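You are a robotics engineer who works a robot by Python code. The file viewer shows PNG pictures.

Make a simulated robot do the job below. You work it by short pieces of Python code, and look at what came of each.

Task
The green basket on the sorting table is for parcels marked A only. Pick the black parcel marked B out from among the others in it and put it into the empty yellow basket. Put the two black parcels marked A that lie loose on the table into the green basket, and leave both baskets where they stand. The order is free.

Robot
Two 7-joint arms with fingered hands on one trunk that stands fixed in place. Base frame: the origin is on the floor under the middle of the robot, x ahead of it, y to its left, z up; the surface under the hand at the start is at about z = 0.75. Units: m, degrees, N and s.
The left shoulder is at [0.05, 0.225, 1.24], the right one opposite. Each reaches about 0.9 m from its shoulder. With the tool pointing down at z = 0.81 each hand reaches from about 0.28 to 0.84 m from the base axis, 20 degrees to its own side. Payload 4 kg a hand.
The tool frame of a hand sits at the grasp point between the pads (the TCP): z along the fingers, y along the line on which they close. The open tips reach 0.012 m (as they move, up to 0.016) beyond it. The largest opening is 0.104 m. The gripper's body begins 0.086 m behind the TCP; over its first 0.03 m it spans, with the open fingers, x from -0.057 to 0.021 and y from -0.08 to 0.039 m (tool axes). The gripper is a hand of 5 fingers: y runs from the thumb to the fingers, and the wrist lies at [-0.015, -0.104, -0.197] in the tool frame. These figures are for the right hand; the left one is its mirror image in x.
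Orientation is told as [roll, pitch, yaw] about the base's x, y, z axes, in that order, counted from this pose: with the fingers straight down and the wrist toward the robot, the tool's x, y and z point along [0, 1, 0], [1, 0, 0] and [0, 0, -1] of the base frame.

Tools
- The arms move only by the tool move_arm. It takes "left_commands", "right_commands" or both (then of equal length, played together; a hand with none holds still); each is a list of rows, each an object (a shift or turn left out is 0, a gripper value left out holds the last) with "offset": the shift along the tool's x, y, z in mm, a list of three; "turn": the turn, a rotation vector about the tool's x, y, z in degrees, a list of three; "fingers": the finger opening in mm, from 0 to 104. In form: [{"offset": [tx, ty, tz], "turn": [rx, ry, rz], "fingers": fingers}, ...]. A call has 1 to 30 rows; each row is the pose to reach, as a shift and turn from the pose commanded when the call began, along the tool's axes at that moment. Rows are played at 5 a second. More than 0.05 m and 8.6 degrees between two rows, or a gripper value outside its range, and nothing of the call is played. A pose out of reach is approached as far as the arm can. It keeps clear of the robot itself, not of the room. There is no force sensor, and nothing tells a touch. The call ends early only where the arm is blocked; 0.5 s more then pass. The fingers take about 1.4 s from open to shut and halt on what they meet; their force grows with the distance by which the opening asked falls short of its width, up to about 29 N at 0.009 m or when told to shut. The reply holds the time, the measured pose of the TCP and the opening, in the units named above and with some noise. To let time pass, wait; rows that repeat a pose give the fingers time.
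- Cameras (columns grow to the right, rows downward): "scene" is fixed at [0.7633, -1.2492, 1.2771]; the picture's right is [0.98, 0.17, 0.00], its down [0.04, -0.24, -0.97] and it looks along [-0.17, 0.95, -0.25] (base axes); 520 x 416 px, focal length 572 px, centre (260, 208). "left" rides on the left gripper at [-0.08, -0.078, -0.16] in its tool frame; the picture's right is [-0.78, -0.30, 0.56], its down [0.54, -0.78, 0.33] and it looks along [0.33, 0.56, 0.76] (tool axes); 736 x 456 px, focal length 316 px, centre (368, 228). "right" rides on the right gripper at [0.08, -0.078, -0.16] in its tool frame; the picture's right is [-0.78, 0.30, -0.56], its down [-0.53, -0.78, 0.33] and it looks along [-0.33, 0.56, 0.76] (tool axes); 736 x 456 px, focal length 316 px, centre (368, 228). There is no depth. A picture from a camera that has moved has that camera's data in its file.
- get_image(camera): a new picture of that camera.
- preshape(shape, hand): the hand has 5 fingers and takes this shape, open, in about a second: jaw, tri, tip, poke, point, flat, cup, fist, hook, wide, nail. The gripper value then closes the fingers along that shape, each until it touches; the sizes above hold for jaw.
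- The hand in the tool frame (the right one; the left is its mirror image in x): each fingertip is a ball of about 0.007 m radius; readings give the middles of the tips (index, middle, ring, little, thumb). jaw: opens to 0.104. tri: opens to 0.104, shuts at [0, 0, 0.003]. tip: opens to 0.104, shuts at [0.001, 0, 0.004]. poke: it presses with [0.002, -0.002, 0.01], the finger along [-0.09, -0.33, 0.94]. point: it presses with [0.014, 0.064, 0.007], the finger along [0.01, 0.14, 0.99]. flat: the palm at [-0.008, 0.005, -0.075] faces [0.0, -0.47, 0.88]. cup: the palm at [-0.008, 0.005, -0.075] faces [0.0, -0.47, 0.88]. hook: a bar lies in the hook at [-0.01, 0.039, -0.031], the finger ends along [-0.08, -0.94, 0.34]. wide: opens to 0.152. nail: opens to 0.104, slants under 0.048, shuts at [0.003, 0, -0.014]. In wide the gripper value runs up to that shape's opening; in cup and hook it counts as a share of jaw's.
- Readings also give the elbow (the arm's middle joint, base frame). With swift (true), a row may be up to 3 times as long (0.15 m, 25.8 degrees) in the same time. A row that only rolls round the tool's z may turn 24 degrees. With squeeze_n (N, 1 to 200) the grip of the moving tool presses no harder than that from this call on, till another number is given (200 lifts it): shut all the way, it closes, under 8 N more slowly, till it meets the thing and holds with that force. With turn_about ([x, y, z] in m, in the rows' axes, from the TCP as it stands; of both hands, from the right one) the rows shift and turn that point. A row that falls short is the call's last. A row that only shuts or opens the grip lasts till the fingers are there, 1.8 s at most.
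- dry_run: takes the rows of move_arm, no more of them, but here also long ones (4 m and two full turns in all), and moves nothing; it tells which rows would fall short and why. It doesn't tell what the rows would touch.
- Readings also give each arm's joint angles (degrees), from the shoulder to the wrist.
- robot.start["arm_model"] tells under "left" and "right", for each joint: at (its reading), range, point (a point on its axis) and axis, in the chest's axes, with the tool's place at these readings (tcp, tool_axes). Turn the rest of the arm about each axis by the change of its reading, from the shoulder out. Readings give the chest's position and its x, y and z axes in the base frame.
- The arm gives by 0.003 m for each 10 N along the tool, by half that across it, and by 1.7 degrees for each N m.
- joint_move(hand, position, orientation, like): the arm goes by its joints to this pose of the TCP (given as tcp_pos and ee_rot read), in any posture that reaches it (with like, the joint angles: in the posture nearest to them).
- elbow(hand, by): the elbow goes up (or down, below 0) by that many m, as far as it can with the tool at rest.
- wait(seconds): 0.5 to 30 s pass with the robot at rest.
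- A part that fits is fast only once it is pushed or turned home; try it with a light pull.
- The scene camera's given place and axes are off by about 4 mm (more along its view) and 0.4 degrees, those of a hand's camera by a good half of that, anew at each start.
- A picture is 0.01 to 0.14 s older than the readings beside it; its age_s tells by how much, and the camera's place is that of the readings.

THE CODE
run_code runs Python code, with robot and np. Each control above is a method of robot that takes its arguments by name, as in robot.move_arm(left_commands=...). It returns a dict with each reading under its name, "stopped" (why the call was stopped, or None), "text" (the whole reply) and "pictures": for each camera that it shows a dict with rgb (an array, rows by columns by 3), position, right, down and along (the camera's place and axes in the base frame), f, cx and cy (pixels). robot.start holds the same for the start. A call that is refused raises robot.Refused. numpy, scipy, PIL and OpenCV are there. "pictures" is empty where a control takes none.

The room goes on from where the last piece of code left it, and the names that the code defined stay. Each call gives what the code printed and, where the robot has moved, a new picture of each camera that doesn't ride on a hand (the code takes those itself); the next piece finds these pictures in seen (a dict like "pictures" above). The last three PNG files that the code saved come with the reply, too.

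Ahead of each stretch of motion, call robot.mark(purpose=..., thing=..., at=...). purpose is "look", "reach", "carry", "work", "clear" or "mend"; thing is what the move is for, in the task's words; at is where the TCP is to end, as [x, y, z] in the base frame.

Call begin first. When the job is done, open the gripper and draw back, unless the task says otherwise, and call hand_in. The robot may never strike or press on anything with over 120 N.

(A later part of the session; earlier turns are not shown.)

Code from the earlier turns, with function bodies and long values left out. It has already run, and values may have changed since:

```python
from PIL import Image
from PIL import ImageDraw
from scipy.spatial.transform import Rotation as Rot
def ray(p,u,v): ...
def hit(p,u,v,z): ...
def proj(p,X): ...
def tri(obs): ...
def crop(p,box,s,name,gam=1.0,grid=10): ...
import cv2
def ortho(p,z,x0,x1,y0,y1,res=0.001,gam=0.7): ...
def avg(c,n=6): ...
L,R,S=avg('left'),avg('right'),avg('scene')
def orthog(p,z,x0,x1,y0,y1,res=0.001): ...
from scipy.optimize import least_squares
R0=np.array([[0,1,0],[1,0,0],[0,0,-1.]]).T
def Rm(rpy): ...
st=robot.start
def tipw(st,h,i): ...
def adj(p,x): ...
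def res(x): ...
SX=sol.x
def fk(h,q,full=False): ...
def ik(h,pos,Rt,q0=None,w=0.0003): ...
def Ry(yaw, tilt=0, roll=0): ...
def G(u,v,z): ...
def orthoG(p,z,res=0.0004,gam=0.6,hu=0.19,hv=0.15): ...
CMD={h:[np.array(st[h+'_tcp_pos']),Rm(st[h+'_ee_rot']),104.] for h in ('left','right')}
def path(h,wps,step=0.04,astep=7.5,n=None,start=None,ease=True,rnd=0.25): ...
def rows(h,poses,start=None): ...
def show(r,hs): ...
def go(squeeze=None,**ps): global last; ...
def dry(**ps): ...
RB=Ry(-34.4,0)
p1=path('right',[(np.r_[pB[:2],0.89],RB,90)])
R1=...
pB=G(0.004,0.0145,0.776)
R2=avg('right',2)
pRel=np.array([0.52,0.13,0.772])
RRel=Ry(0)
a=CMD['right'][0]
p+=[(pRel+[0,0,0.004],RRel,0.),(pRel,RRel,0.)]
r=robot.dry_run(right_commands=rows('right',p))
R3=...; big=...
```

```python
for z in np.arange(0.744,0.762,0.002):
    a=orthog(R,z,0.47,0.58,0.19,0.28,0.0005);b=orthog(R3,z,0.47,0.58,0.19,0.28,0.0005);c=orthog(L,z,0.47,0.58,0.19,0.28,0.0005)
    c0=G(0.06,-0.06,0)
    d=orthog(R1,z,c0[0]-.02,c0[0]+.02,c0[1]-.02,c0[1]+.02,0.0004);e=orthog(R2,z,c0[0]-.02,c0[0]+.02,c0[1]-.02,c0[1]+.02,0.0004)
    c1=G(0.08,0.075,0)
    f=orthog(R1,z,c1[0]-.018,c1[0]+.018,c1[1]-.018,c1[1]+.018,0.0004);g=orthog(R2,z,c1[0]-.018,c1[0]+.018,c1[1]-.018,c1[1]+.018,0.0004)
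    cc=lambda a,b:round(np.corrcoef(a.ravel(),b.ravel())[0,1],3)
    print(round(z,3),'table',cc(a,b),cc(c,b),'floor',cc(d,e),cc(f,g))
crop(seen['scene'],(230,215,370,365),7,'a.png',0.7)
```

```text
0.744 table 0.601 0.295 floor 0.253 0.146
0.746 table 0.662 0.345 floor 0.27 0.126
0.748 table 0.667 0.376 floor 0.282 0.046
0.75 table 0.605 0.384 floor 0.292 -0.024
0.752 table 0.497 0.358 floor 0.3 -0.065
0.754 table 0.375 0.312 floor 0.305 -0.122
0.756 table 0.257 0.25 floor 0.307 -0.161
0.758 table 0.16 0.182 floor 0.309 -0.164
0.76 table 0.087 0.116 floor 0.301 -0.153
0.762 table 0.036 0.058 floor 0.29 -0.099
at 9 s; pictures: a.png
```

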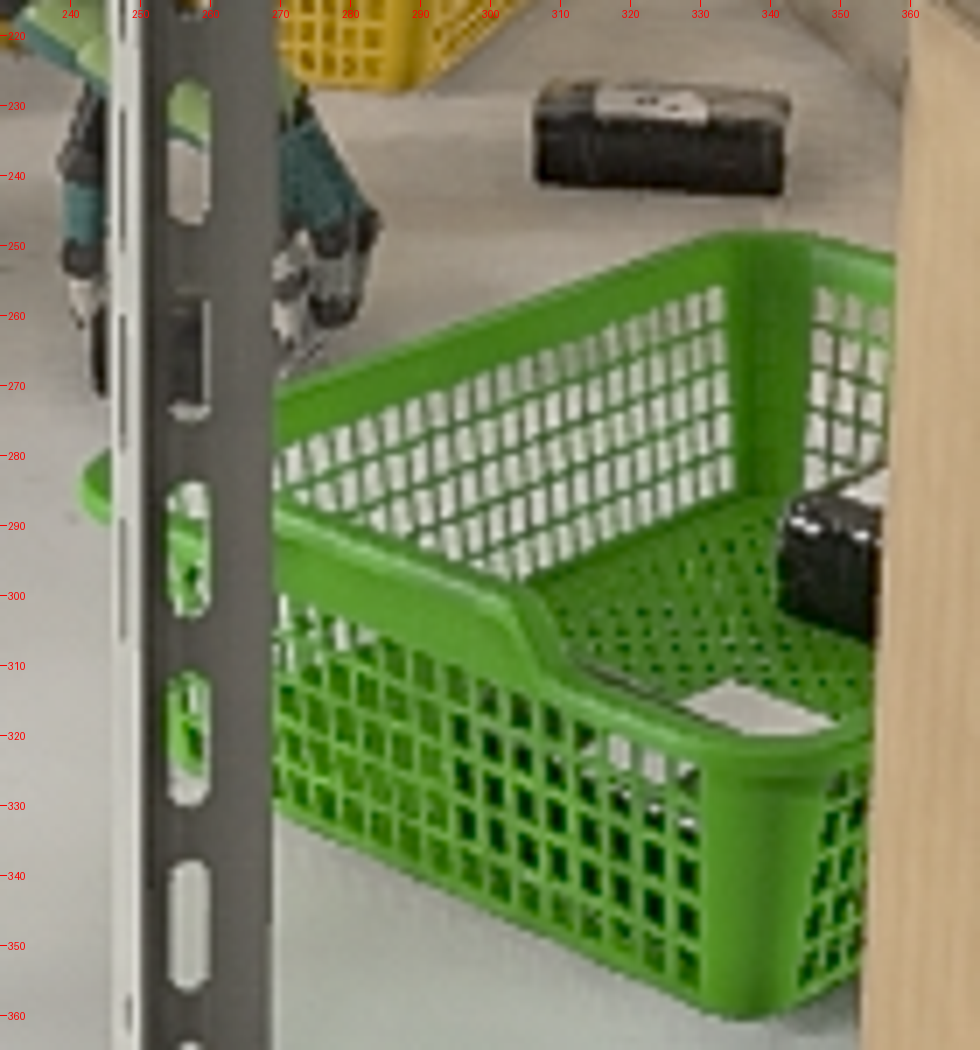

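```python
ZT=0.750
pPark=np.array([0.45,-0.29,1.05]); RPark=Ry(12)
a=pRel+[0,0,-0.001]
p=[(a,RRel,0.),(a,RRel,88.)]
p+=path('right',[(a+[0,0,0.05],RRel,90),(a+[-0.012,-0.06,0.14],Ry(2),90),(pPark,RPark,90)],start=p[-1],step=0.044)
print(len(p))
r=robot.dry_run(right_commands=rows('right',p));print(r['text'][:100])
if 'every row is in reach' in r['text']:
    robot.mark(purpose='clear',thing='black parcel marked B',at=[float(x) for x in pPark])
    go(right=p)
    R4=avg('right',4); L4=avg('left',4); S4=adj(avg('scene',4),SX)
    big(R4,'a.png'); orthoG(R4,0.79).save('b.png'); big(L4,'c.png')
```

```text
17
every row is in reach
right fingertips at the last pose, as now bent (base frame): [[0.489, -0.277, 
t 14.0 stopped None
right [0.4519, -0.2922, 1.05] [0.2, -0.2, 11.8] w 0.0888 q [43.0, 76.4, -37.0, 130.9, 64.2, -71.8, 38.9] elb [0.1265, -0.5609, 1.1796]
  err mm [ 1.9 -2.2  0. ] deg 0.3
at 14 s; pictures: scene, a.png, b.png, c.png
```

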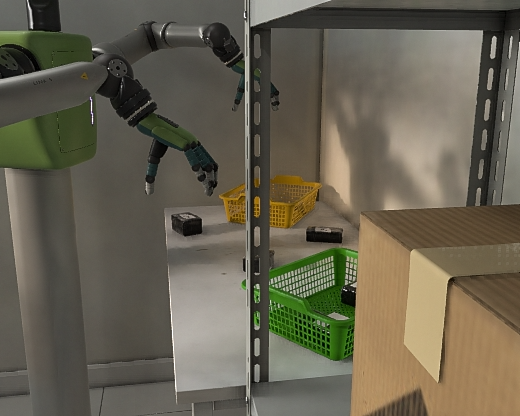

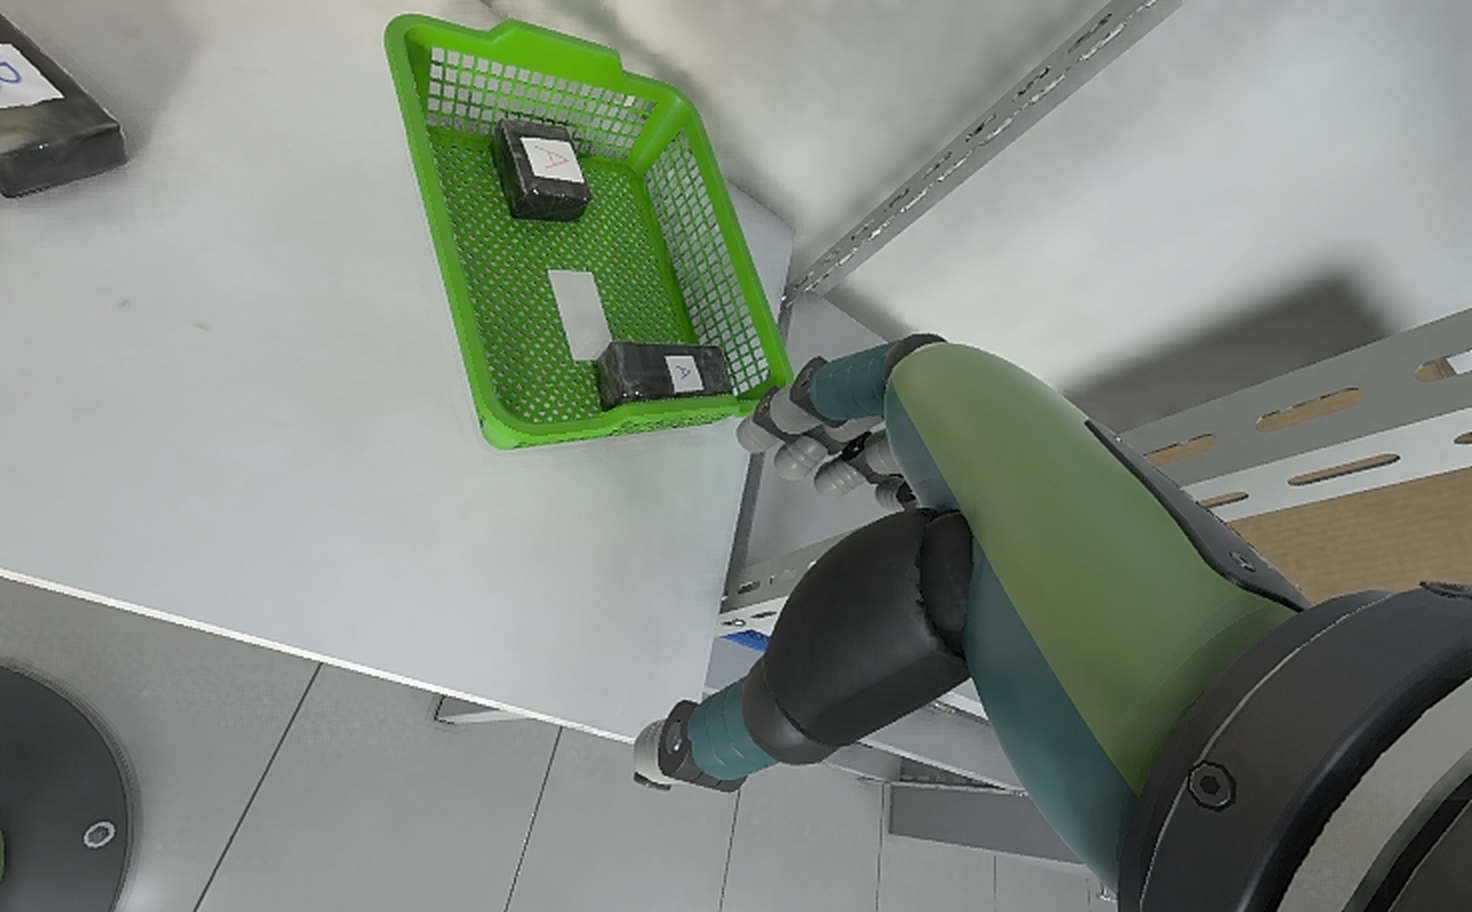

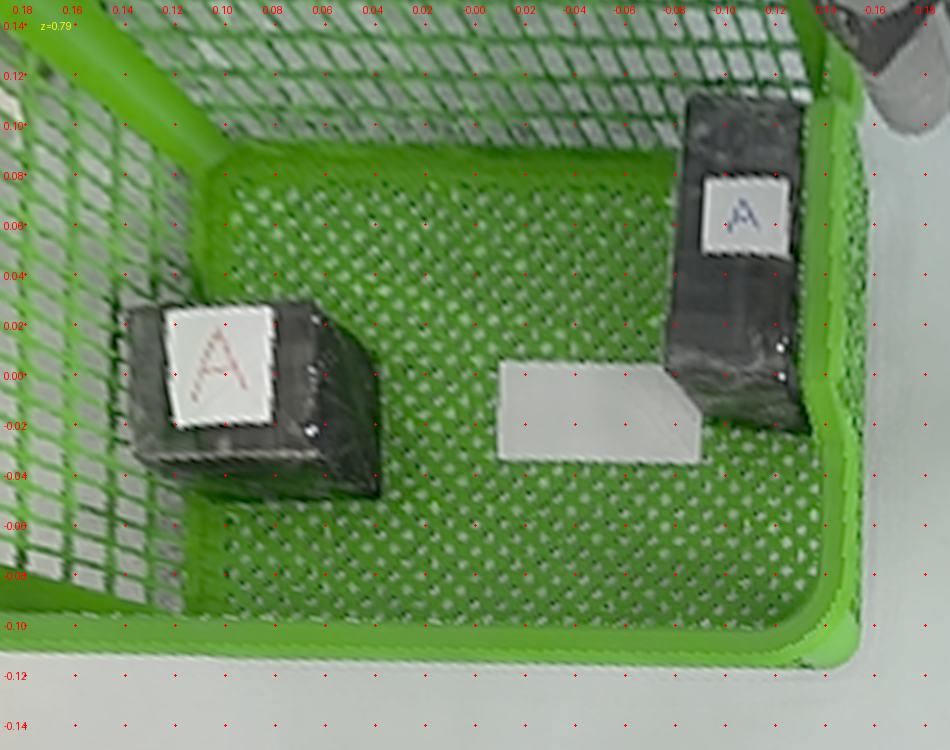

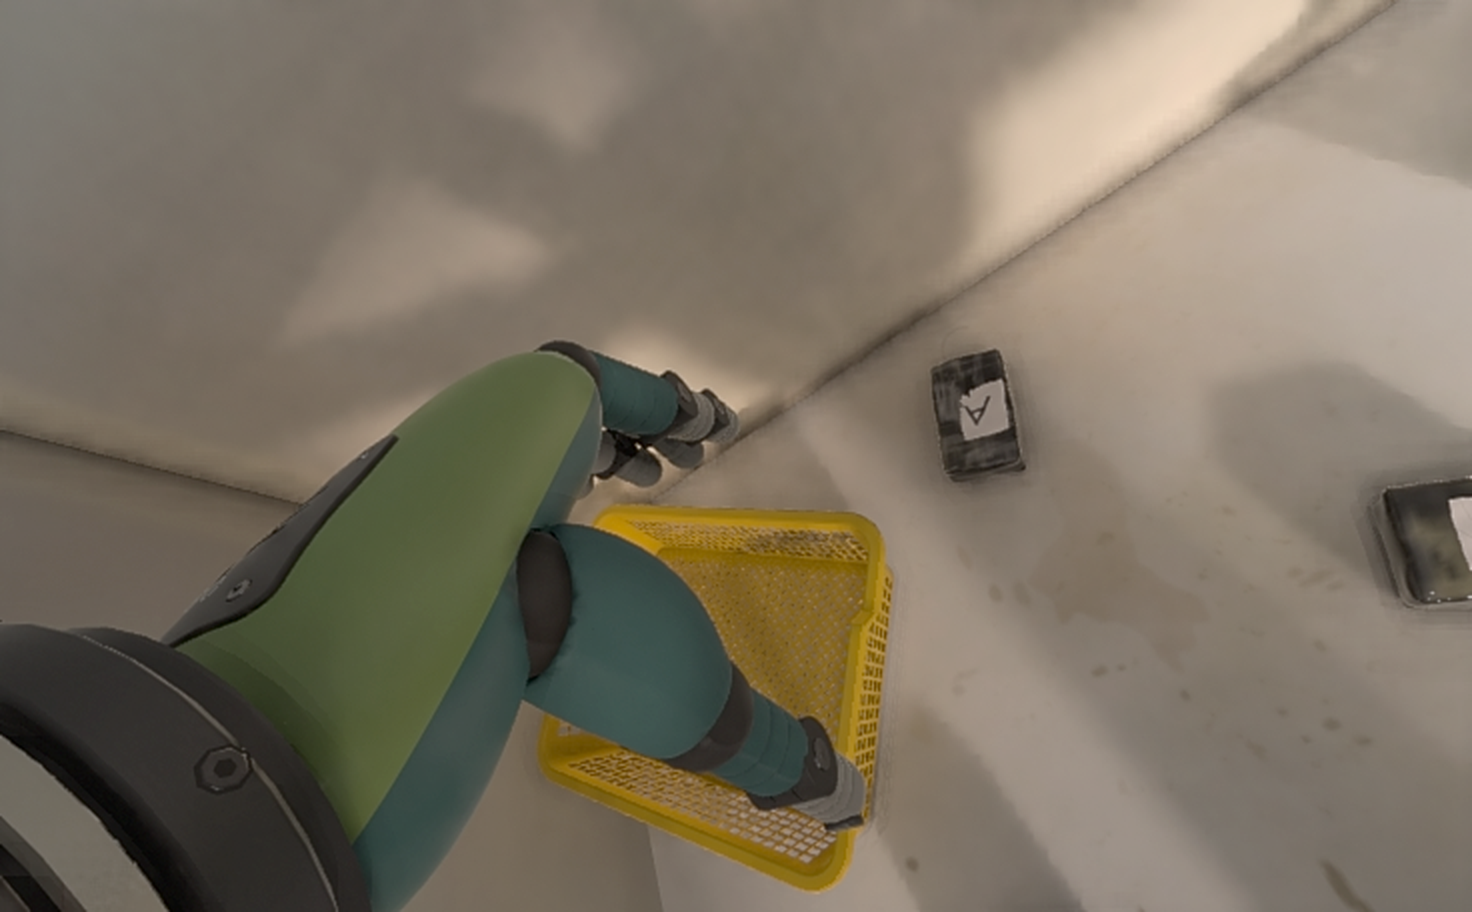

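```python
orthoG(R4,0.754).save('a.png');orthoG(R4,0.837).save('b.png')
# hand outline in its own y-z plane, from the scene camera
pos=np.array(last['right_tcp_pos']);Rr=Rm(last['right_ee_rot'])
res_=0.0004
ys=np.arange(-0.18,0.1,res_);zs=np.arange(-0.26,0.03,res_)
Z,Y=np.meshgrid(zs,ys,indexing='ij')
W=pos+Y[...,None]*Rr[:,1]+Z[...,None]*Rr[:,2]
D=W-S4['position'];a=D@S4['along']
u=S4['cx']+S4['f']*(D@S4['right'])/a-.5;v=S4['cy']+S4['f']*(D@S4['down'])/a-.5
im=Image.fromarray((255*(cv2.remap(S4['rgb'],u.astype(np.float32),v.astype(np.float32),cv2.INTER_CUBIC)/255.)**0.6).astype(np.uint8));d=ImageDraw.Draw(im)
for y in np.arange(-0.16,0.1,0.02):
    d.text(((y+.18)/res_-12,3),f'{y:.2f}',fill=(255,0,0))
    for z in np.arange(-0.24,0.03,0.02):
        c,r_=(y+.18)/res_,(z+.26)/res_; d.ellipse([c-1,r_-1,c+1,r_+1],fill=(255,0,0))
for z in np.arange(-0.24,0.03,0.02): d.text((3,(z+.26)/res_-5),f'{z:.2f}',fill=(255,0,0))
im.save('c.png')
```

```text
at 14 s; pictures: a.png, b.png, c.png
```

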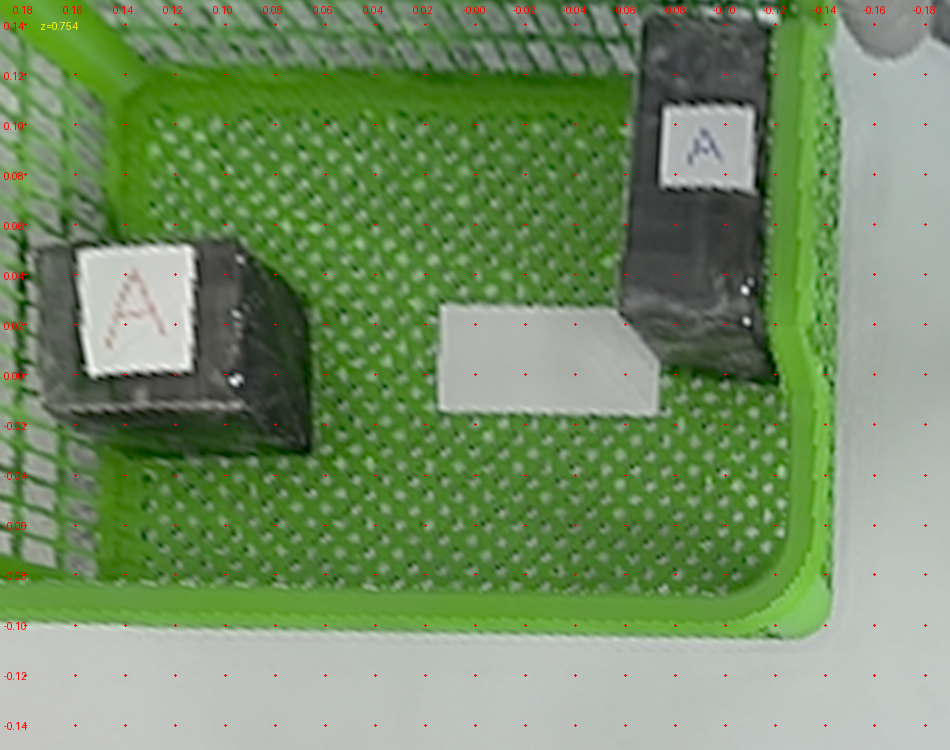

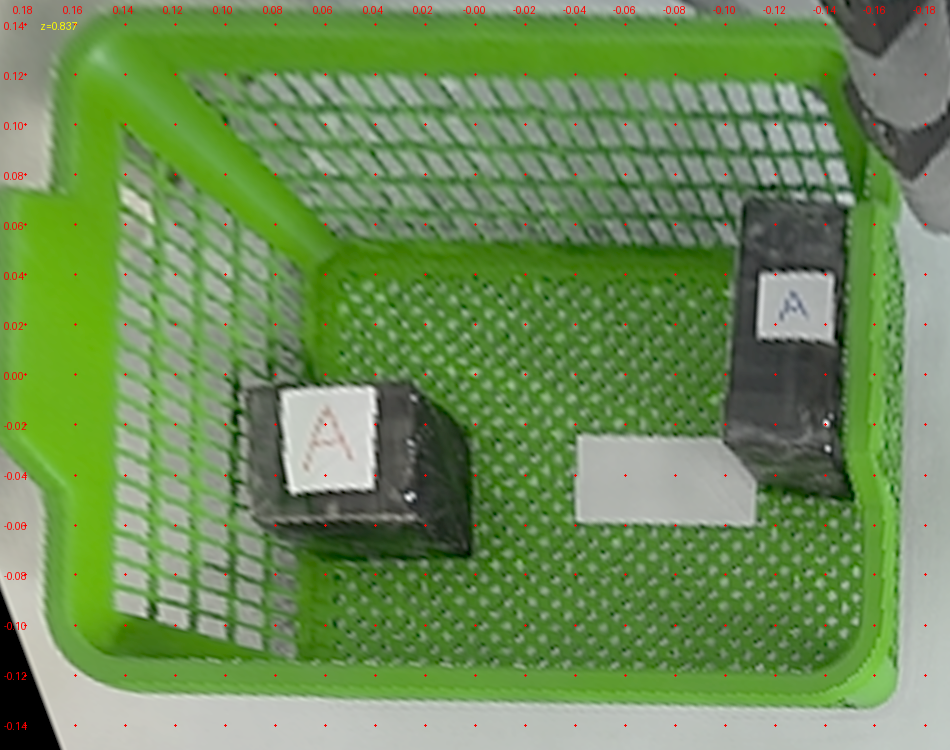

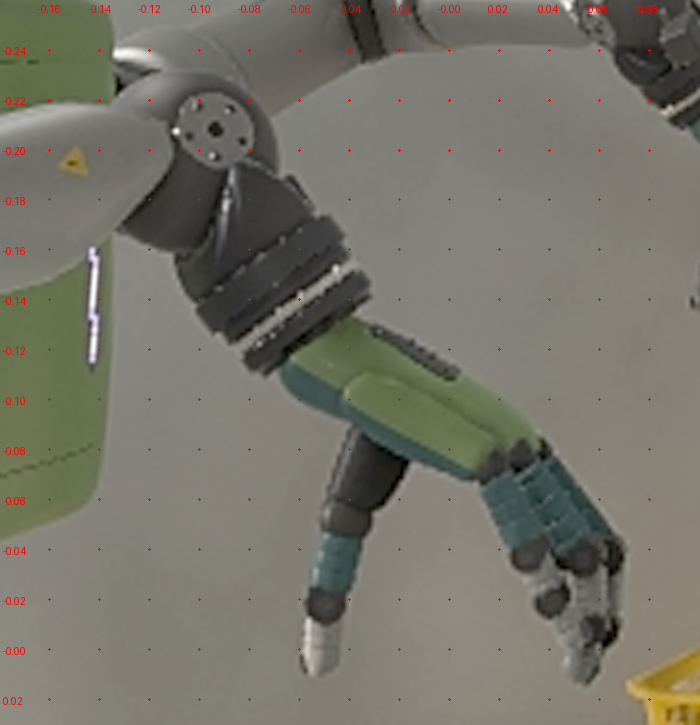

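```python
from scipy.optimize import differential_evolution
def rect(c,ang,x0,x1,y0,y1):
    ca,sa=np.cos(ang),np.sin(ang)
    P_=np.array([[x0,y0],[x1,y0],[x1,y1],[x0,y1]])
    return P_@np.array([[ca,sa],[-sa,ca]])+c
def sep(A,B):
    best=-1
    for P_,Q in ((A,B),(B,A)):
        for i in range(2):
            e=P_[i+1]-P_[i]; e=e/np.hypot(*e)
            a=P_@e;b=Q@e
            best=max(best,b.min()-a.max(),a.min()-b.max())
    return best
redA=rect(np.array([0.1,-0.004]),0,-.038,.038,-.031,.031)
blueA=rect(np.array([-0.105,0.055]),0.0,-.028,.028,-.058,.058)
def wall(A,ex=0): return min(A[:,0].min()+0.138+ex,0.14+ex-A[:,0].max(),A[:,1].min()+0.101+ex)
SH=np.array([0.05,0.225,1.24])
def parts(x,l,w):
    u,v,a,off,t=x; c=np.array([u,v])
    body=rect(c,a,-l/2,l/2,-w/2,w/2)
    th=rect(c,a,off-.009,off+.009,-w/2-0.019,-w/2)
    fi=rect(c,a,off-.014,off+.05,w/2,w/2+0.026)
    tc=c+off*np.array([np.cos(a),np.sin(a)])
    Rt=Ry(-34.4-np.degrees(a),t)
    wr=G(tc[0],tc[1],0.777)+Rt@np.array([0.015,-0.104,-0.197])
    return body,th,fi,0.676-np.linalg.norm(wr-SH)
def score(x,d1,d2,det=False):
    b1,t1,f1,r1=parts(x[:5],*d1);b2,t2,f2,r2=parts(x[5:],*d2)
    c=[wall(b1),wall(b2),wall(t1,0.002),wall(t2,0.002),wall(f1,.002),wall(f2,.002),r1*2,r2*2]
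    for o in (redA,blueA): c+=[sep(o,k) for k in (b1,t1,f1,b2,t2,f2)]
    c+=[sep(b1,k) for k in (b2,t2,f2)]
    return np.round(c,4) if det else -min(c)
dA1=(0.104,0.058);dA2=(0.092,0.061)
bd=[(-.1,.1),(-.07,.03),(-0.9,0.9),(-.015,.015),(0,15)]*2
for d1,d2 in ((dA2,dA1),(dA1,dA2)):
  for seed in (0,):
    s=differential_evolution(score,bd,args=(d1,d2),seed=seed,maxiter=120,popsize=10,tol=1e-4,polish=False)
    print(d1,-s.fun,s.x[:5],s.x[5:])
```

```text
(0.092, 0.061) -0.0015000079161563446 [ 0.0193 -0.053   0.2235  0.0005 14.3889] [-0.0864 -0.0565  0.      0.0077 12.3568]
(0.104, 0.058) -0.0030000102810222766 [ 0.0124 -0.0494  0.0339 -0.0071 12.7439] [-0.0908 -0.0565  0.     -0.0069  3.1742]
at 14 s; pictures: none, as the robot has not moved
```

```python
# box fit of the near A from the scene camera
ZT=0.750
pts=[(tipw(st,'right',4),(236.9,150.3)),(tipw(st,'left',4),(234.8,109.2)),(hit(R,118.5,358.5,0.751),(224,273.7)),
 (np.array([0.6205,0.3563,0.783]),(306.5,231.2)),(np.array([0.7235,0.3577,0.783]),(343,232))]
sol=least_squares(res if callable(res) else None,np.zeros(6)); SX=sol.x; S2=adj(S,SX)
def boxc(x):
    cx,cy,a,l,w,h=x
    c=rect(np.array([cx,cy]),a,-w/2,w/2,-l/2,l/2)
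    return c
def f(x):
    c=boxc(x);h=x[5]
    o=[(np.r_[c[3],ZT],(172,228.8)),(np.r_[c[0],ZT],(183.8,236.8)),(np.r_[c[1],ZT],(202.3,233.3)),(np.r_[c[3],ZT+h],(171,215.3)),(np.r_[c[0],ZT+h],(183.5,221.5)),(np.r_[c[1],ZT+h],(202,219)),(np.r_[c[2],ZT+h],(189,212.3))]
    return np.concatenate([proj(S2,X)-uv for X,uv in o])
s=least_squares(f,[.25,.39,.75,.09,.06,.045]);print(s.x,np.degrees(s.x[2]),s.fun.round(1))
A2x=s.x
bd=[(-.1,.0),(-.07,.03),(-0.3,0.3),(-.015,.015),(5,8),(-.03,.06),(-.07,.03),(-0.3,0.3),(-.01,.0),(8,11)]
s=differential_evolution(score,bd,args=(dA1,(0.061,0.093)),seed=0,maxiter=120,popsize=10,tol=1e-4,polish=False)
print(-s.fun,s.x[:5],s.x[5:]);print(score(s.x,dA1,(0.061,0.093),True))
pA1=np.array([0.660,0.386,0.770]);RA1=Ry(90,7)
p1=path('left',[(pA1+[-0.01,0,0.15],Ry(86,7),92),(pA1+[0,0,0.085],RA1,90)],step=0.044)
p2=path('left',[(pA1,RA1,86)],start=p1[-1])
print(len(p1))
dry(left=p1+p2)
```

```text
[0.2398 0.4048 0.7277 0.0933 0.062  0.0464] 41.69670126084354 [-0.2  0.3  0.2 -0.3  0.   0.   0.2 -0.3 -0.1  0.4 -0.1 -0.1  0.1 -0. ]
0.006161383627814659 [-0.0766 -0.0463 -0.1136  0.0149  6.4763] [ 0.0148 -0.0313 -0.0164 -0.01   10.995 ]
[0.0064 0.0227 0.0063 0.0062 0.0676 0.086  0.0362 0.0064 0.0837 0.1182
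 0.0679 0.0159 0.0489 0.0062 0.0085 0.0727 0.0062 0.0618 0.0745 0.0686
 0.0062 0.0228 0.0402]
12
left hand would fall short: row 8, 9, 10, 11, 12, 13, 14, 15 (row 8: joint 1, 2 at its end (1 is at the shoulder); short by 0.015 m and 3.0 degrees; another posture of the arm reaches the last pose)
left fingertips at the last pose, as now bent (base frame): [[0.666, 0.444, 0.774], [0.649, 0.445, 0.773], [0.632, 0.445, 0.777], [0.617, 0.44, 0.796], [0.66, 0.327, 0.761]]
at 14 s; pictures: scene
```

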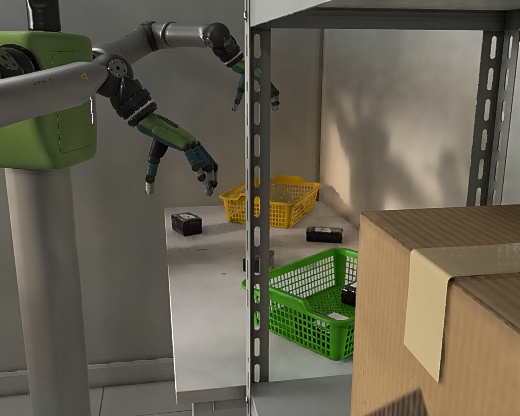

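```python
q0=np.array(last['left_joint angles'])
hov=pA1+[0,0,0.10]
def walld(p):
    a=np.array([0.7523,0.5702]);b=np.array([0.9513,0.0338]);e=(b-a)/np.linalg.norm(b-a);n=np.array([e[1],-e[0]])
    return (p[:2]-a)@n
for seed in ([55,14,-40,45,4,-84,102],[55,30,-60,45,4,-84,102],[45,15,-20,45,4,-84,102]):
    q1,e1,e2=ik('left',hov,RA1,seed);print('q1',q1,e1,e2)
    for t in np.linspace(0,1,9):
        p,Rr,pp=fk('left',q0+(q1-q0)*t,True)
        hp=[p+Rr@np.array(k) for k in ([0,.074,0.01],[.05,.07,0],[0,-.068,.01],[-.1,-.09,-.17])]
        print(round(t,2),p.round(3),'elb',pp[3].round(2),'wall',round(min(walld(k) for k in hp),3),'low',round(min(k[2] for k in hp),3),'z',Rr[:,2].round(2))
for wp in ([([0.48,0.39,0.99],Ry(45,3),100)],[([0.50,0.40,0.96],Ry(30,3),100)],[([0.52,0.44,1.0],Ry(30,3),100)]):
    p1=path('left',wp+[(pA1+[-0.02,0,0.135],Ry(84,7),92),(pA1+[0,0,0.085],RA1,90)],step=0.044)
    p2=path('left',[(pA1,RA1,86)],start=p1[-1])
    print(len(p1),robot.dry_run(left_commands=rows('left',p1+p2))['text'].split('\n')[0])
```

```text
q1 [  53.   21.  -42.   54.    1. -103.  101.] 0.0 0.0
0.0 [0.463 0.387 1.138] elb [0.09 0.56 1.34] wall 0.261 low 1.128 z [ 0.  0. -1.]
0.12 [0.485 0.482 1.128] elb [0.07 0.57 1.28] wall 0.211 low 1.115 z [ 0.11 -0.06 -0.99]
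0.25 [0.492 0.556 1.086] elb [0.07 0.57 1.22] wall 0.187 low 1.076 z [ 0.17 -0.11 -0.98]
0.38 [0.499 0.597 1.021] elb [0.09 0.56 1.15] wall 0.178 low 1.005 z [ 0.18 -0.15 -0.97]
0.5 [0.513 0.6   0.949] elb [0.12 0.54 1.1 ] wall 0.174 low 0.928 z [ 0.16 -0.18 -0.97]
0.62 [0.539 0.57  0.886] elb [0.17 0.5  1.06] wall 0.152 low 0.864 z [ 0.1  -0.18 -0.98]
0.75 [0.575 0.516 0.847] elb [0.22 0.46 1.04] wall 0.122 low 0.827 z [ 0.04 -0.14 -0.99]
0.88 [0.616 0.45  0.839] elb [0.28 0.4  1.04] wall 0.103 low 0.826 z [-0.   -0.04 -1.  ]
1.0 [0.659 0.381 0.866] elb [0.32 0.34 1.05] wall 0.098 low 0.848 z [ 0.    0.12 -0.99]
q1 [  57.   25.  -53.   54.   12. -103.  106.] 0.0 0.0
0.0 [0.463 0.387 1.138] elb [0.09 0.56 1.34] wall 0.261 low 1.128 z [ 0.  0. -1.]
0.12 [0.481 0.479 1.122] elb [0.07 0.57 1.28] wall 0.216 low 1.111 z [ 0.09 -0.08 -0.99]
0.25 [0.487 0.549 1.075] elb [0.07 0.57 1.22] wall 0.196 low 1.062 z [ 0.13 -0.15 -0.98]
0.38 [0.493 0.583 1.008] elb [0.09 0.56 1.16] wall 0.189 low 0.988 z [ 0.14 -0.2  -0.97]
0.5 [0.508 0.582 0.936] elb [0.12 0.54 1.11] wall 0.186 low 0.911 z [ 0.11 -0.23 -0.97]
0.62 [0.534 0.551 0.877] elb [0.17 0.51 1.07] wall 0.153 low 0.851 z [ 0.06 -0.23 -0.97]
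0.75 [0.569 0.502 0.842] elb [0.22 0.47 1.05] wall 0.124 low 0.819 z [ 0.01 -0.18 -0.98]
0.88 [0.611 0.446 0.838] elb [0.28 0.42 1.05] wall 0.104 low 0.824 z [-0.03 -0.06 -1.  ]
1.0 [0.656 0.391 0.869] elb [0.33 0.36 1.07] wall 0.095 low 0.851 z [-0.01  0.12 -0.99]
q1 [  51.   18.  -32.   54.   -9. -103.   96.] 0.0 0.0
0.0 [0.463 0.387 1.138] elb [0.09 0.56 1.34] wall 0.261 low 1.128 z [ 0.  0. -1.]
0.12 [0.489 0.485 1.136] elb [0.07 0.57 1.28] wall 0.206 low 1.121 z [ 0.13 -0.05 -0.99]
0.25 [0.497 0.565 1.101] elb [0.07 0.57 1.21] wall 0.179 low 1.087 z [ 0.2  -0.07 -0.98]
0.38 [0.503 0.612 1.039] elb [0.09 0.56 1.15] wall 0.168 low 1.027 z [ 0.22 -0.1  -0.97]
0.5 [0.517 0.621 0.968] elb [0.12 0.53 1.09] wall 0.163 low 0.952 z [ 0.2  -0.12 -0.97]
0.62 [0.543 0.593 0.904] elb [0.17 0.5  1.05] wall 0.15 low 0.886 z [ 0.14 -0.12 -0.98]
0.75 [0.579 0.538 0.862] elb [0.22 0.45 1.03] wall 0.118 low 0.845 z [ 0.08 -0.09 -0.99]
0.88 [0.62  0.467 0.852] elb [0.27 0.39 1.03] wall 0.098 low 0.841 z [ 0.02 -0.01 -1.  ]
1.0 [0.662 0.388 0.876] elb [0.32 0.32 1.04] wall 0.094 low 0.857 z [ 0.01  0.13 -0.99]
12 left hand would fall short: row 9, 10, 11, 12, 13, 14, 15 (row 9: joint 1, 2 at its end (1 is at the shoulder); short by 0.034 m and 7.0 degrees; another posture of the arm reaches the last pose)
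15 left hand would fall short: row 11, 12, 13, 14, 15, 16, 17, 18 (row 11: joint 1, 2 at its end (1 is at the shoulder); short by 0.015 m and 5.0 degrees; another posture of the arm reaches the last pose)
14 left hand would fall short: row 10, 11, 12, 13, 14, 15, 16, 17 (row 10: joint 1, 2 at its end (1 is at the shoulder); short by 0.008 m and 2.0 degrees; another posture of the arm reaches the last pose)
at 14 s; pictures: scene
```

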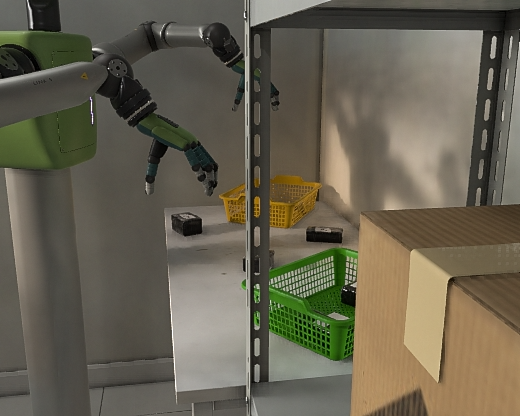

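```python
def ikx(h,pos,Rt,seed): 
    q,e1,e2=ik(h,np.array(pos),Rt,seed,w=0.002); return q,e1,e2
def jm(q1,verbose=False):
    ps=[fk('left',q0+(q1-q0)*t,True) for t in np.linspace(0,1,21)]
    X=np.array([p[0] for p in ps]);e=(X[-1]-X[0]);Ln=np.linalg.norm(e);e/=Ln
    dv=np.linalg.norm((X-X[0])-np.outer((X-X[0])@e,e),axis=1).max()
    if verbose:
        for p in ps[::2]: print('   ',p[0].round(3),'elb',p[2][3].round(2),'wr',p[2][5].round(2),'z',p[1][:,2].round(2))
    return 'dev %.3f len %.2f/%.2f low %.3f'%(dv,np.linalg.norm(np.diff(X,axis=0),axis=1).sum(),Ln,X[:,2].min())
pA2=np.array([0.24,0.405,0.775])
for seed in ([-50,60,0,130,0,-70,0],[-30,65,-10,130,40,-70,0],[-10,70,-30,130,70,-70,-20],[-30,50,0,120,90,-60,-20],[-30,50,20,120,40,-60,-20]):
    q1,e1,e2=ikx('left',pA2+[0,0,0.11],Ry(-48,10),seed);print('A2',q1,e1,e2,jm(q1))
for seed in ([55,14,-40,45,4,-84,102],[55,30,-60,45,4,-84,102]):
    q1,e1,e2=ikx('left',pA1+[0,0,0.17],RA1,seed);print('A1',q1,e1,e2,jm(q1))
    q1,e1,e2=ikx('left',[0.55,0.42,1.01],Ry(55,4),[30,60,-50,90,40,-80,80]);print('A1mid',q1,e1,e2,jm(q1))
for seed in ([30,20,-40,90,30,-70,40],[30,40,-60,90,30,-70,40]):
    q1,e1,e2=ikx('left',[0.52,0.13,0.9],Ry(0),seed);print('B',q1,e1,e2,jm(q1))
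bd=[(-.03,.06),(-.07,.03),(-0.3,0.3),(-.01,.0),(8,11),(-.1,.0),(-.07,.03),(-0.3,0.3),(-.015,.015),(5,8)]
s=differential_evolution(score,bd,args=((0.062,0.093),dA1),seed=0,maxiter=120,popsize=10,tol=1e-4,polish=False)
print(-s.fun,s.x[:5],s.x[5:]);print(score(s.x,(0.062,0.093),dA1,True))
```

```text
A2 [-43.  28.  49. 123.  91. -81. -65.] 0.0 0.0 dev 0.022 len 0.34/0.34 low 0.884
A2 [-45.  29.  48. 123.  93. -78. -65.] 0.0 0.0 dev 0.023 len 0.34/0.34 low 0.883
A2 [-10. 117. -63. 123.  50.  33.   7.] 0.0 0.0 dev 0.087 len 0.39/0.34 low 0.883
A2 [-51.  34.  47. 123.  96. -71. -66.] 0.0 0.0 dev 0.030 len 0.35/0.34 low 0.882
A2 [-44.  29.  49. 123.  92. -80. -65.] 0.0 0.0 dev 0.023 len 0.34/0.34 low 0.886
A1 [  57.   24.  -41.   61.    2. -111.   97.] 0.0 0.0 dev 0.218 len 0.60/0.28 low 0.902
A1mid [  50.   59.  -45.  107.   31. -103.   83.] 0.0 0.0 dev 0.102 len 0.28/0.16 low 1.010
A1 [  61.   27.  -52.   61.   13. -110.  102.] 0.0 0.0 dev 0.206 len 0.58/0.28 low 0.892
A1mid [  50.   59.  -45.  107.   31. -103.   83.] 0.0 0.0 dev 0.102 len 0.28/0.16 low 1.010
B [ 30.  29. -41. 115.  16. -90.  47.] 0.0 0.0 dev 0.149 len 0.51/0.35 low 0.892
B [ 38.  35. -52. 115.  21. -86.  56.] 0.0 0.0 dev 0.143 len 0.51/0.35 low 0.897
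0.001805786045823347 [ 0.0234 -0.0345  0.0688 -0.01   10.3996] [-0.0767 -0.0518 -0.2768  0.0023  6.1545]
[0.0179 0.0034 0.0018 0.0019 0.0819 0.06   0.002  0.041  0.0075 0.046
 0.0019 0.0807 0.1357 0.0733 0.0663 0.0849 0.0715 0.0067 0.0749 0.002
 0.0113 0.0692 0.0021]
at 14 s; pictures: none, as the robot has not moved
```

```python
out=[]
for x in (0.50,0.55,0.60):
  for y in (0.39,0.44):
    for z in (0.97,1.02):
      for yaw in (40,60):
        for seed in ([40,60,-40,100,40,-85,70],[50,70,-60,100,50,-85,70]):
            q1,e1,e2=ikx('left',[x,y,z],Ry(yaw,3),seed)
            if e1>1 or q1[1]>68 or abs(q1[5])>108: continue
            X=np.array([fk('left',q0+(q1-q0)*t)[0] for t in np.linspace(0,1,15)])
            ln=np.linalg.norm(np.diff(X,axis=0),axis=1).sum()+np.linalg.norm(X[-1]-(pA1+[0,0,0.12]))
            out.append((round(ln,3),x,y,z,yaw,q1,jm(q1)))
out.sort(key=lambda k:k[0])
for o in out[:8]: print(o)
print(jm(out[0][5],True))
```

```text
(np.float64(0.422), 0.5, 0.39, 1.02, 40, array([ 41.,  67., -38., 121.,  38., -97.,  77.]), 'dev 0.077 len 0.22/0.13 low 1.017')
(np.float64(0.425), 0.55, 0.44, 0.97, 40, array([ 39.,  65., -40., 107.,  34., -84.,  71.]), 'dev 0.085 len 0.28/0.20 low 0.969')
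(np.float64(0.425), 0.55, 0.44, 1.02, 40, array([ 44.,  65., -38., 108.,  38., -90.,  68.]), 'dev 0.084 len 0.25/0.16 low 1.016')
(np.float64(0.428), 0.5, 0.39, 0.97, 40, array([ 36.,  66., -40., 120.,  32., -92.,  80.]), 'dev 0.081 len 0.25/0.17 low 0.976')
(np.float64(0.429), 0.55, 0.39, 0.97, 40, array([ 54.,  64., -59., 110.,  36., -87.,  81.]), 'dev 0.096 len 0.29/0.19 low 0.970')
(np.float64(0.432), 0.55, 0.39, 0.97, 40, array([ 42.,  59., -42., 110.,  31., -91.,  75.]), 'dev 0.100 len 0.30/0.19 low 0.975')
(np.float64(0.435), 0.55, 0.39, 1.02, 40, array([ 59.,  64., -56., 111.,  40., -92.,  78.]), 'dev 0.095 len 0.26/0.15 low 1.021')
(np.float64(0.439), 0.55, 0.39, 1.02, 40, array([ 47.,  59., -41., 111.,  35., -97.,  72.]), 'dev 0.099 len 0.27/0.15 low 1.014')
    [0.463 0.387 1.138] elb [0.09 0.56 1.34] wr [0.36 0.36 1.33] z [ 0.  0. -1.]
    [0.459 0.415 1.128] elb [0.08 0.56 1.32] wr [0.36 0.38 1.32] z [ 0.01  0.   -1.  ]
    [0.454 0.437 1.115] elb [0.07 0.57 1.3 ] wr [0.35 0.4  1.31] z [ 0.01 -0.   -1.  ]
    [0.451 0.451 1.099] elb [0.07 0.57 1.27] wr [0.35 0.41 1.3 ] z [ 0.01 -0.01 -1.  ]
    [0.45  0.46  1.083] elb [0.07 0.57 1.25] wr [0.35 0.41 1.28] z [ 0.01 -0.01 -1.  ]
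    [0.452 0.461 1.066] elb [0.07 0.57 1.22] wr [0.36 0.41 1.26] z [ 0.01 -0.02 -1.  ]
    [0.456 0.457 1.051] elb [0.08 0.57 1.2 ] wr [0.37 0.4  1.25] z [ 0.01 -0.02 -1.  ]
    [0.464 0.447 1.037] elb [0.1  0.57 1.18] wr [0.37 0.39 1.23] z [ 0.01 -0.02 -1.  ]
    [0.474 0.433 1.027] elb [0.12 0.56 1.16] wr [0.38 0.38 1.22] z [ 0.01 -0.01 -1.  ]
    [0.485 0.415 1.02 ] elb [0.14 0.55 1.15] wr [0.39 0.36 1.22] z [ 0.02  0.01 -1.  ]
    [0.498 0.394 1.017] elb [0.16 0.54 1.14] wr [0.4  0.33 1.21] z [ 0.03  0.03 -1.  ]
dev 0.077 len 0.22/0.13 low 1.017
at 14 s; pictures: none, as the robot has not moved
```

```python
def rpy(Rt): return [float(x) for x in Rot.from_matrix(Rt@R0.T).as_euler('xyz',degrees=True)]
pm=np.array([0.55,0.44,0.975]);Rmid=Ry(44,3)
robot.mark(purpose='reach',thing='loose black parcel marked A (far one)',at=[float(x) for x in pA1])
r=robot.joint_move(hand='left',position=[float(x) for x in pm],orientation=rpy(Rmid),like=[39,64,-40,107,34,-85,73])
CMD['left']=[pm,Rmid,104.]; last=r
show(r,['left'])
p1=path('left',[(pA1+[-0.018,0.008,0.135],Ry(82,7),92),(pA1+[0,0,0.075],RA1,88)],step=0.04)
p2=path('left',[(pA1,RA1,84)],start=p1[-1])
print(len(p1));print(np.array([x[0] for x in p1]))
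print(robot.dry_run(left_commands=rows('left',p1+p2))['text'].split('\n')[0])
pl1=G(-0.0766+0.012,-0.047,0.773);Rl1=Ry(-34.4+5,7)
p3=path('left',[(pA1+[0,0,0.1],RA1,0),(pl1+[0,0,0.12],Rl1,0),(pl1,Rl1,0)],start=p2[-1],step=0.15,astep=20,ease=False)
print(robot.dry_run(left_commands=rows('left',[p1[-1],p2[-1]]+p3))['text'].split('\n')[0])
```

```text
t 16.5 stopped None
left [0.5504, 0.439, 0.9738] [-0.1, -2.8, 44.1] w 0.1036 q [39.4, 62.5, -38.3, 106.5, 32.4, -89.1, 73.4] elb [0.1707, 0.528, 1.1177]
  err mm [ 0.4 -1.  -1.2] deg 0.2
9
[[0.56   0.4348 0.9743]
 [0.5787 0.4252 0.9689]
 [0.5958 0.4165 0.959 ]
 [0.6114 0.4087 0.9454]
 [0.6256 0.4017 0.929 ]
 [0.6384 0.3956 0.9107]
 [0.6508 0.39   0.8823]
 [0.6573 0.3872 0.8569]
 [0.66   0.386  0.845 ]]
every row is in reach
every row is in reach
at 17 s; pictures: scene
```

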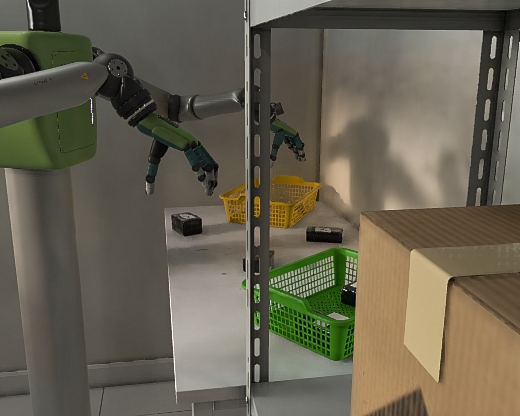

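```python
L5=avg('left',3)
go(left=p1)
L6=avg('left',4)
big(L6,'a.png')
ortho(L6,0.783,0.58,0.78,0.29,0.49,0.0003,0.6).save('b.png')
ortho(L5,0.783,0.58,0.78,0.29,0.49,0.0003,0.6).save('c.png')
```

```text
t 18.8 stopped None
left [0.6596, 0.3861, 0.8456] [0.1, -7.1, 89.8] w 0.0875 q [53.8, 21.4, -46.5, 50.6, 4.7, -99.9, 103.7] elb [0.3253, 0.3406, 1.0541]
  err mm [-0.4  0.1  0.6] deg 0.2
at 19 s; pictures: scene, a.png, b.png, c.png
```

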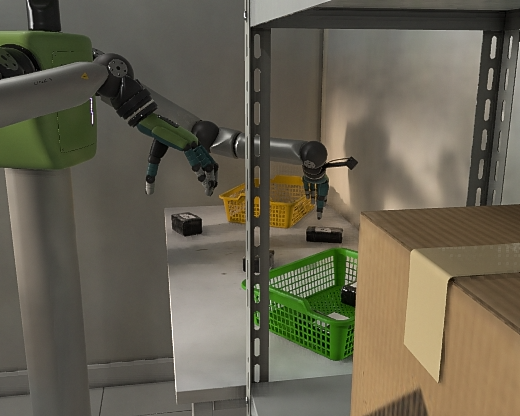

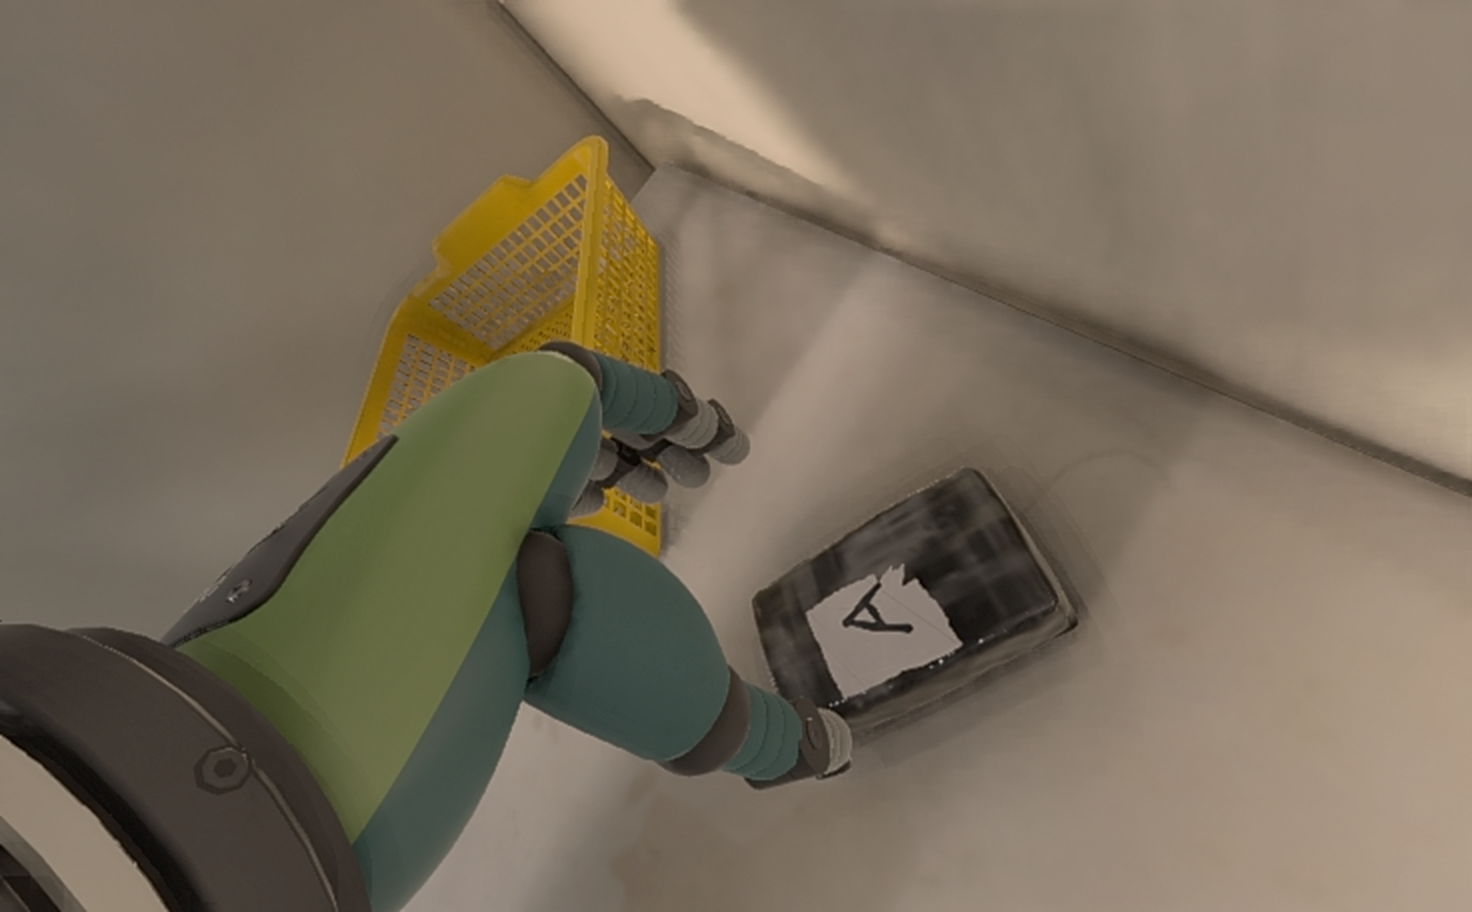

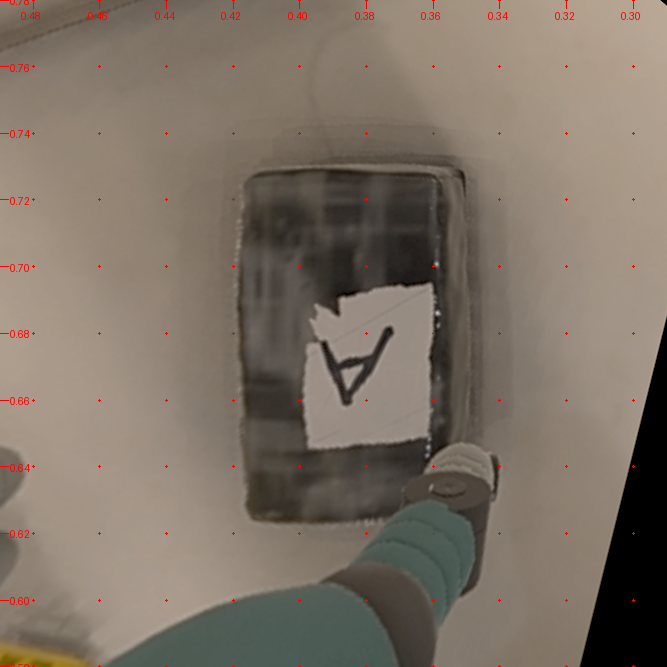

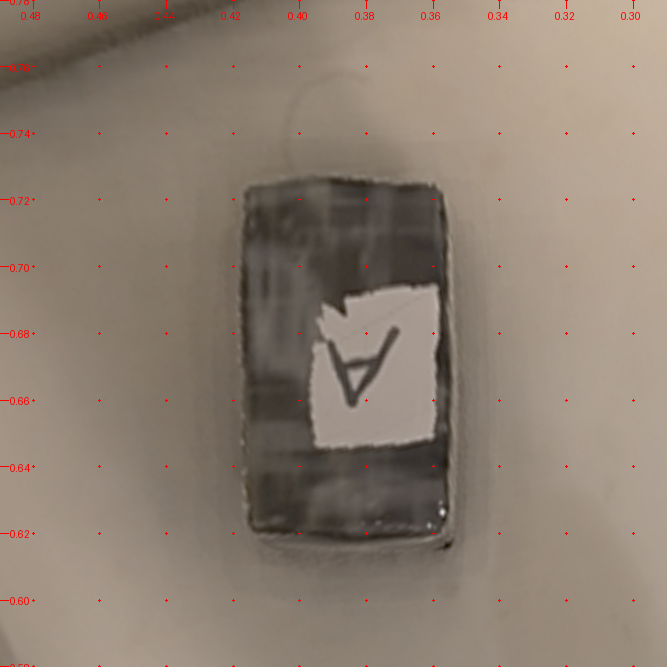

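```python
pA1=np.array([0.663,0.3865,0.7695]);RA1=Ry(90.5,7)
robot.mark(purpose='reach',thing='loose black parcel marked A (far one)',at=[float(x) for x in pA1])
p=path('left',[(pA1,RA1,80)],step=0.028)
p.append((pA1,RA1,0.))
go(left=p,squeeze=18)
print(last['left_fingertips'])
L7=avg('left',3);big(L7,'a.png')
ortho(L7,0.783,0.58,0.78,0.29,0.49,0.0003,0.6).save('b.png')
```

```text
t 21.1 stopped None
left [0.6636, 0.3864, 0.7699] [0.1, -7.0, 90.4] w 0.0607 q [54.2, 14.1, -47.0, 31.1, 2.1, -86.0, 107.0] elb [0.3358, 0.2952, 1.0513]
  err mm [ 0.6 -0.1  0.4] deg 0.1
[[-0.0055, 0.0371, 0.0038], [0.0109, 0.0374, 0.0035], [0.0271, 0.0357, 0.0001], [0.0425, 0.0371, -0.0118], [-0.0014, -0.0394, 0.0032]]
at 21 s; pictures: scene, a.png, b.png
```

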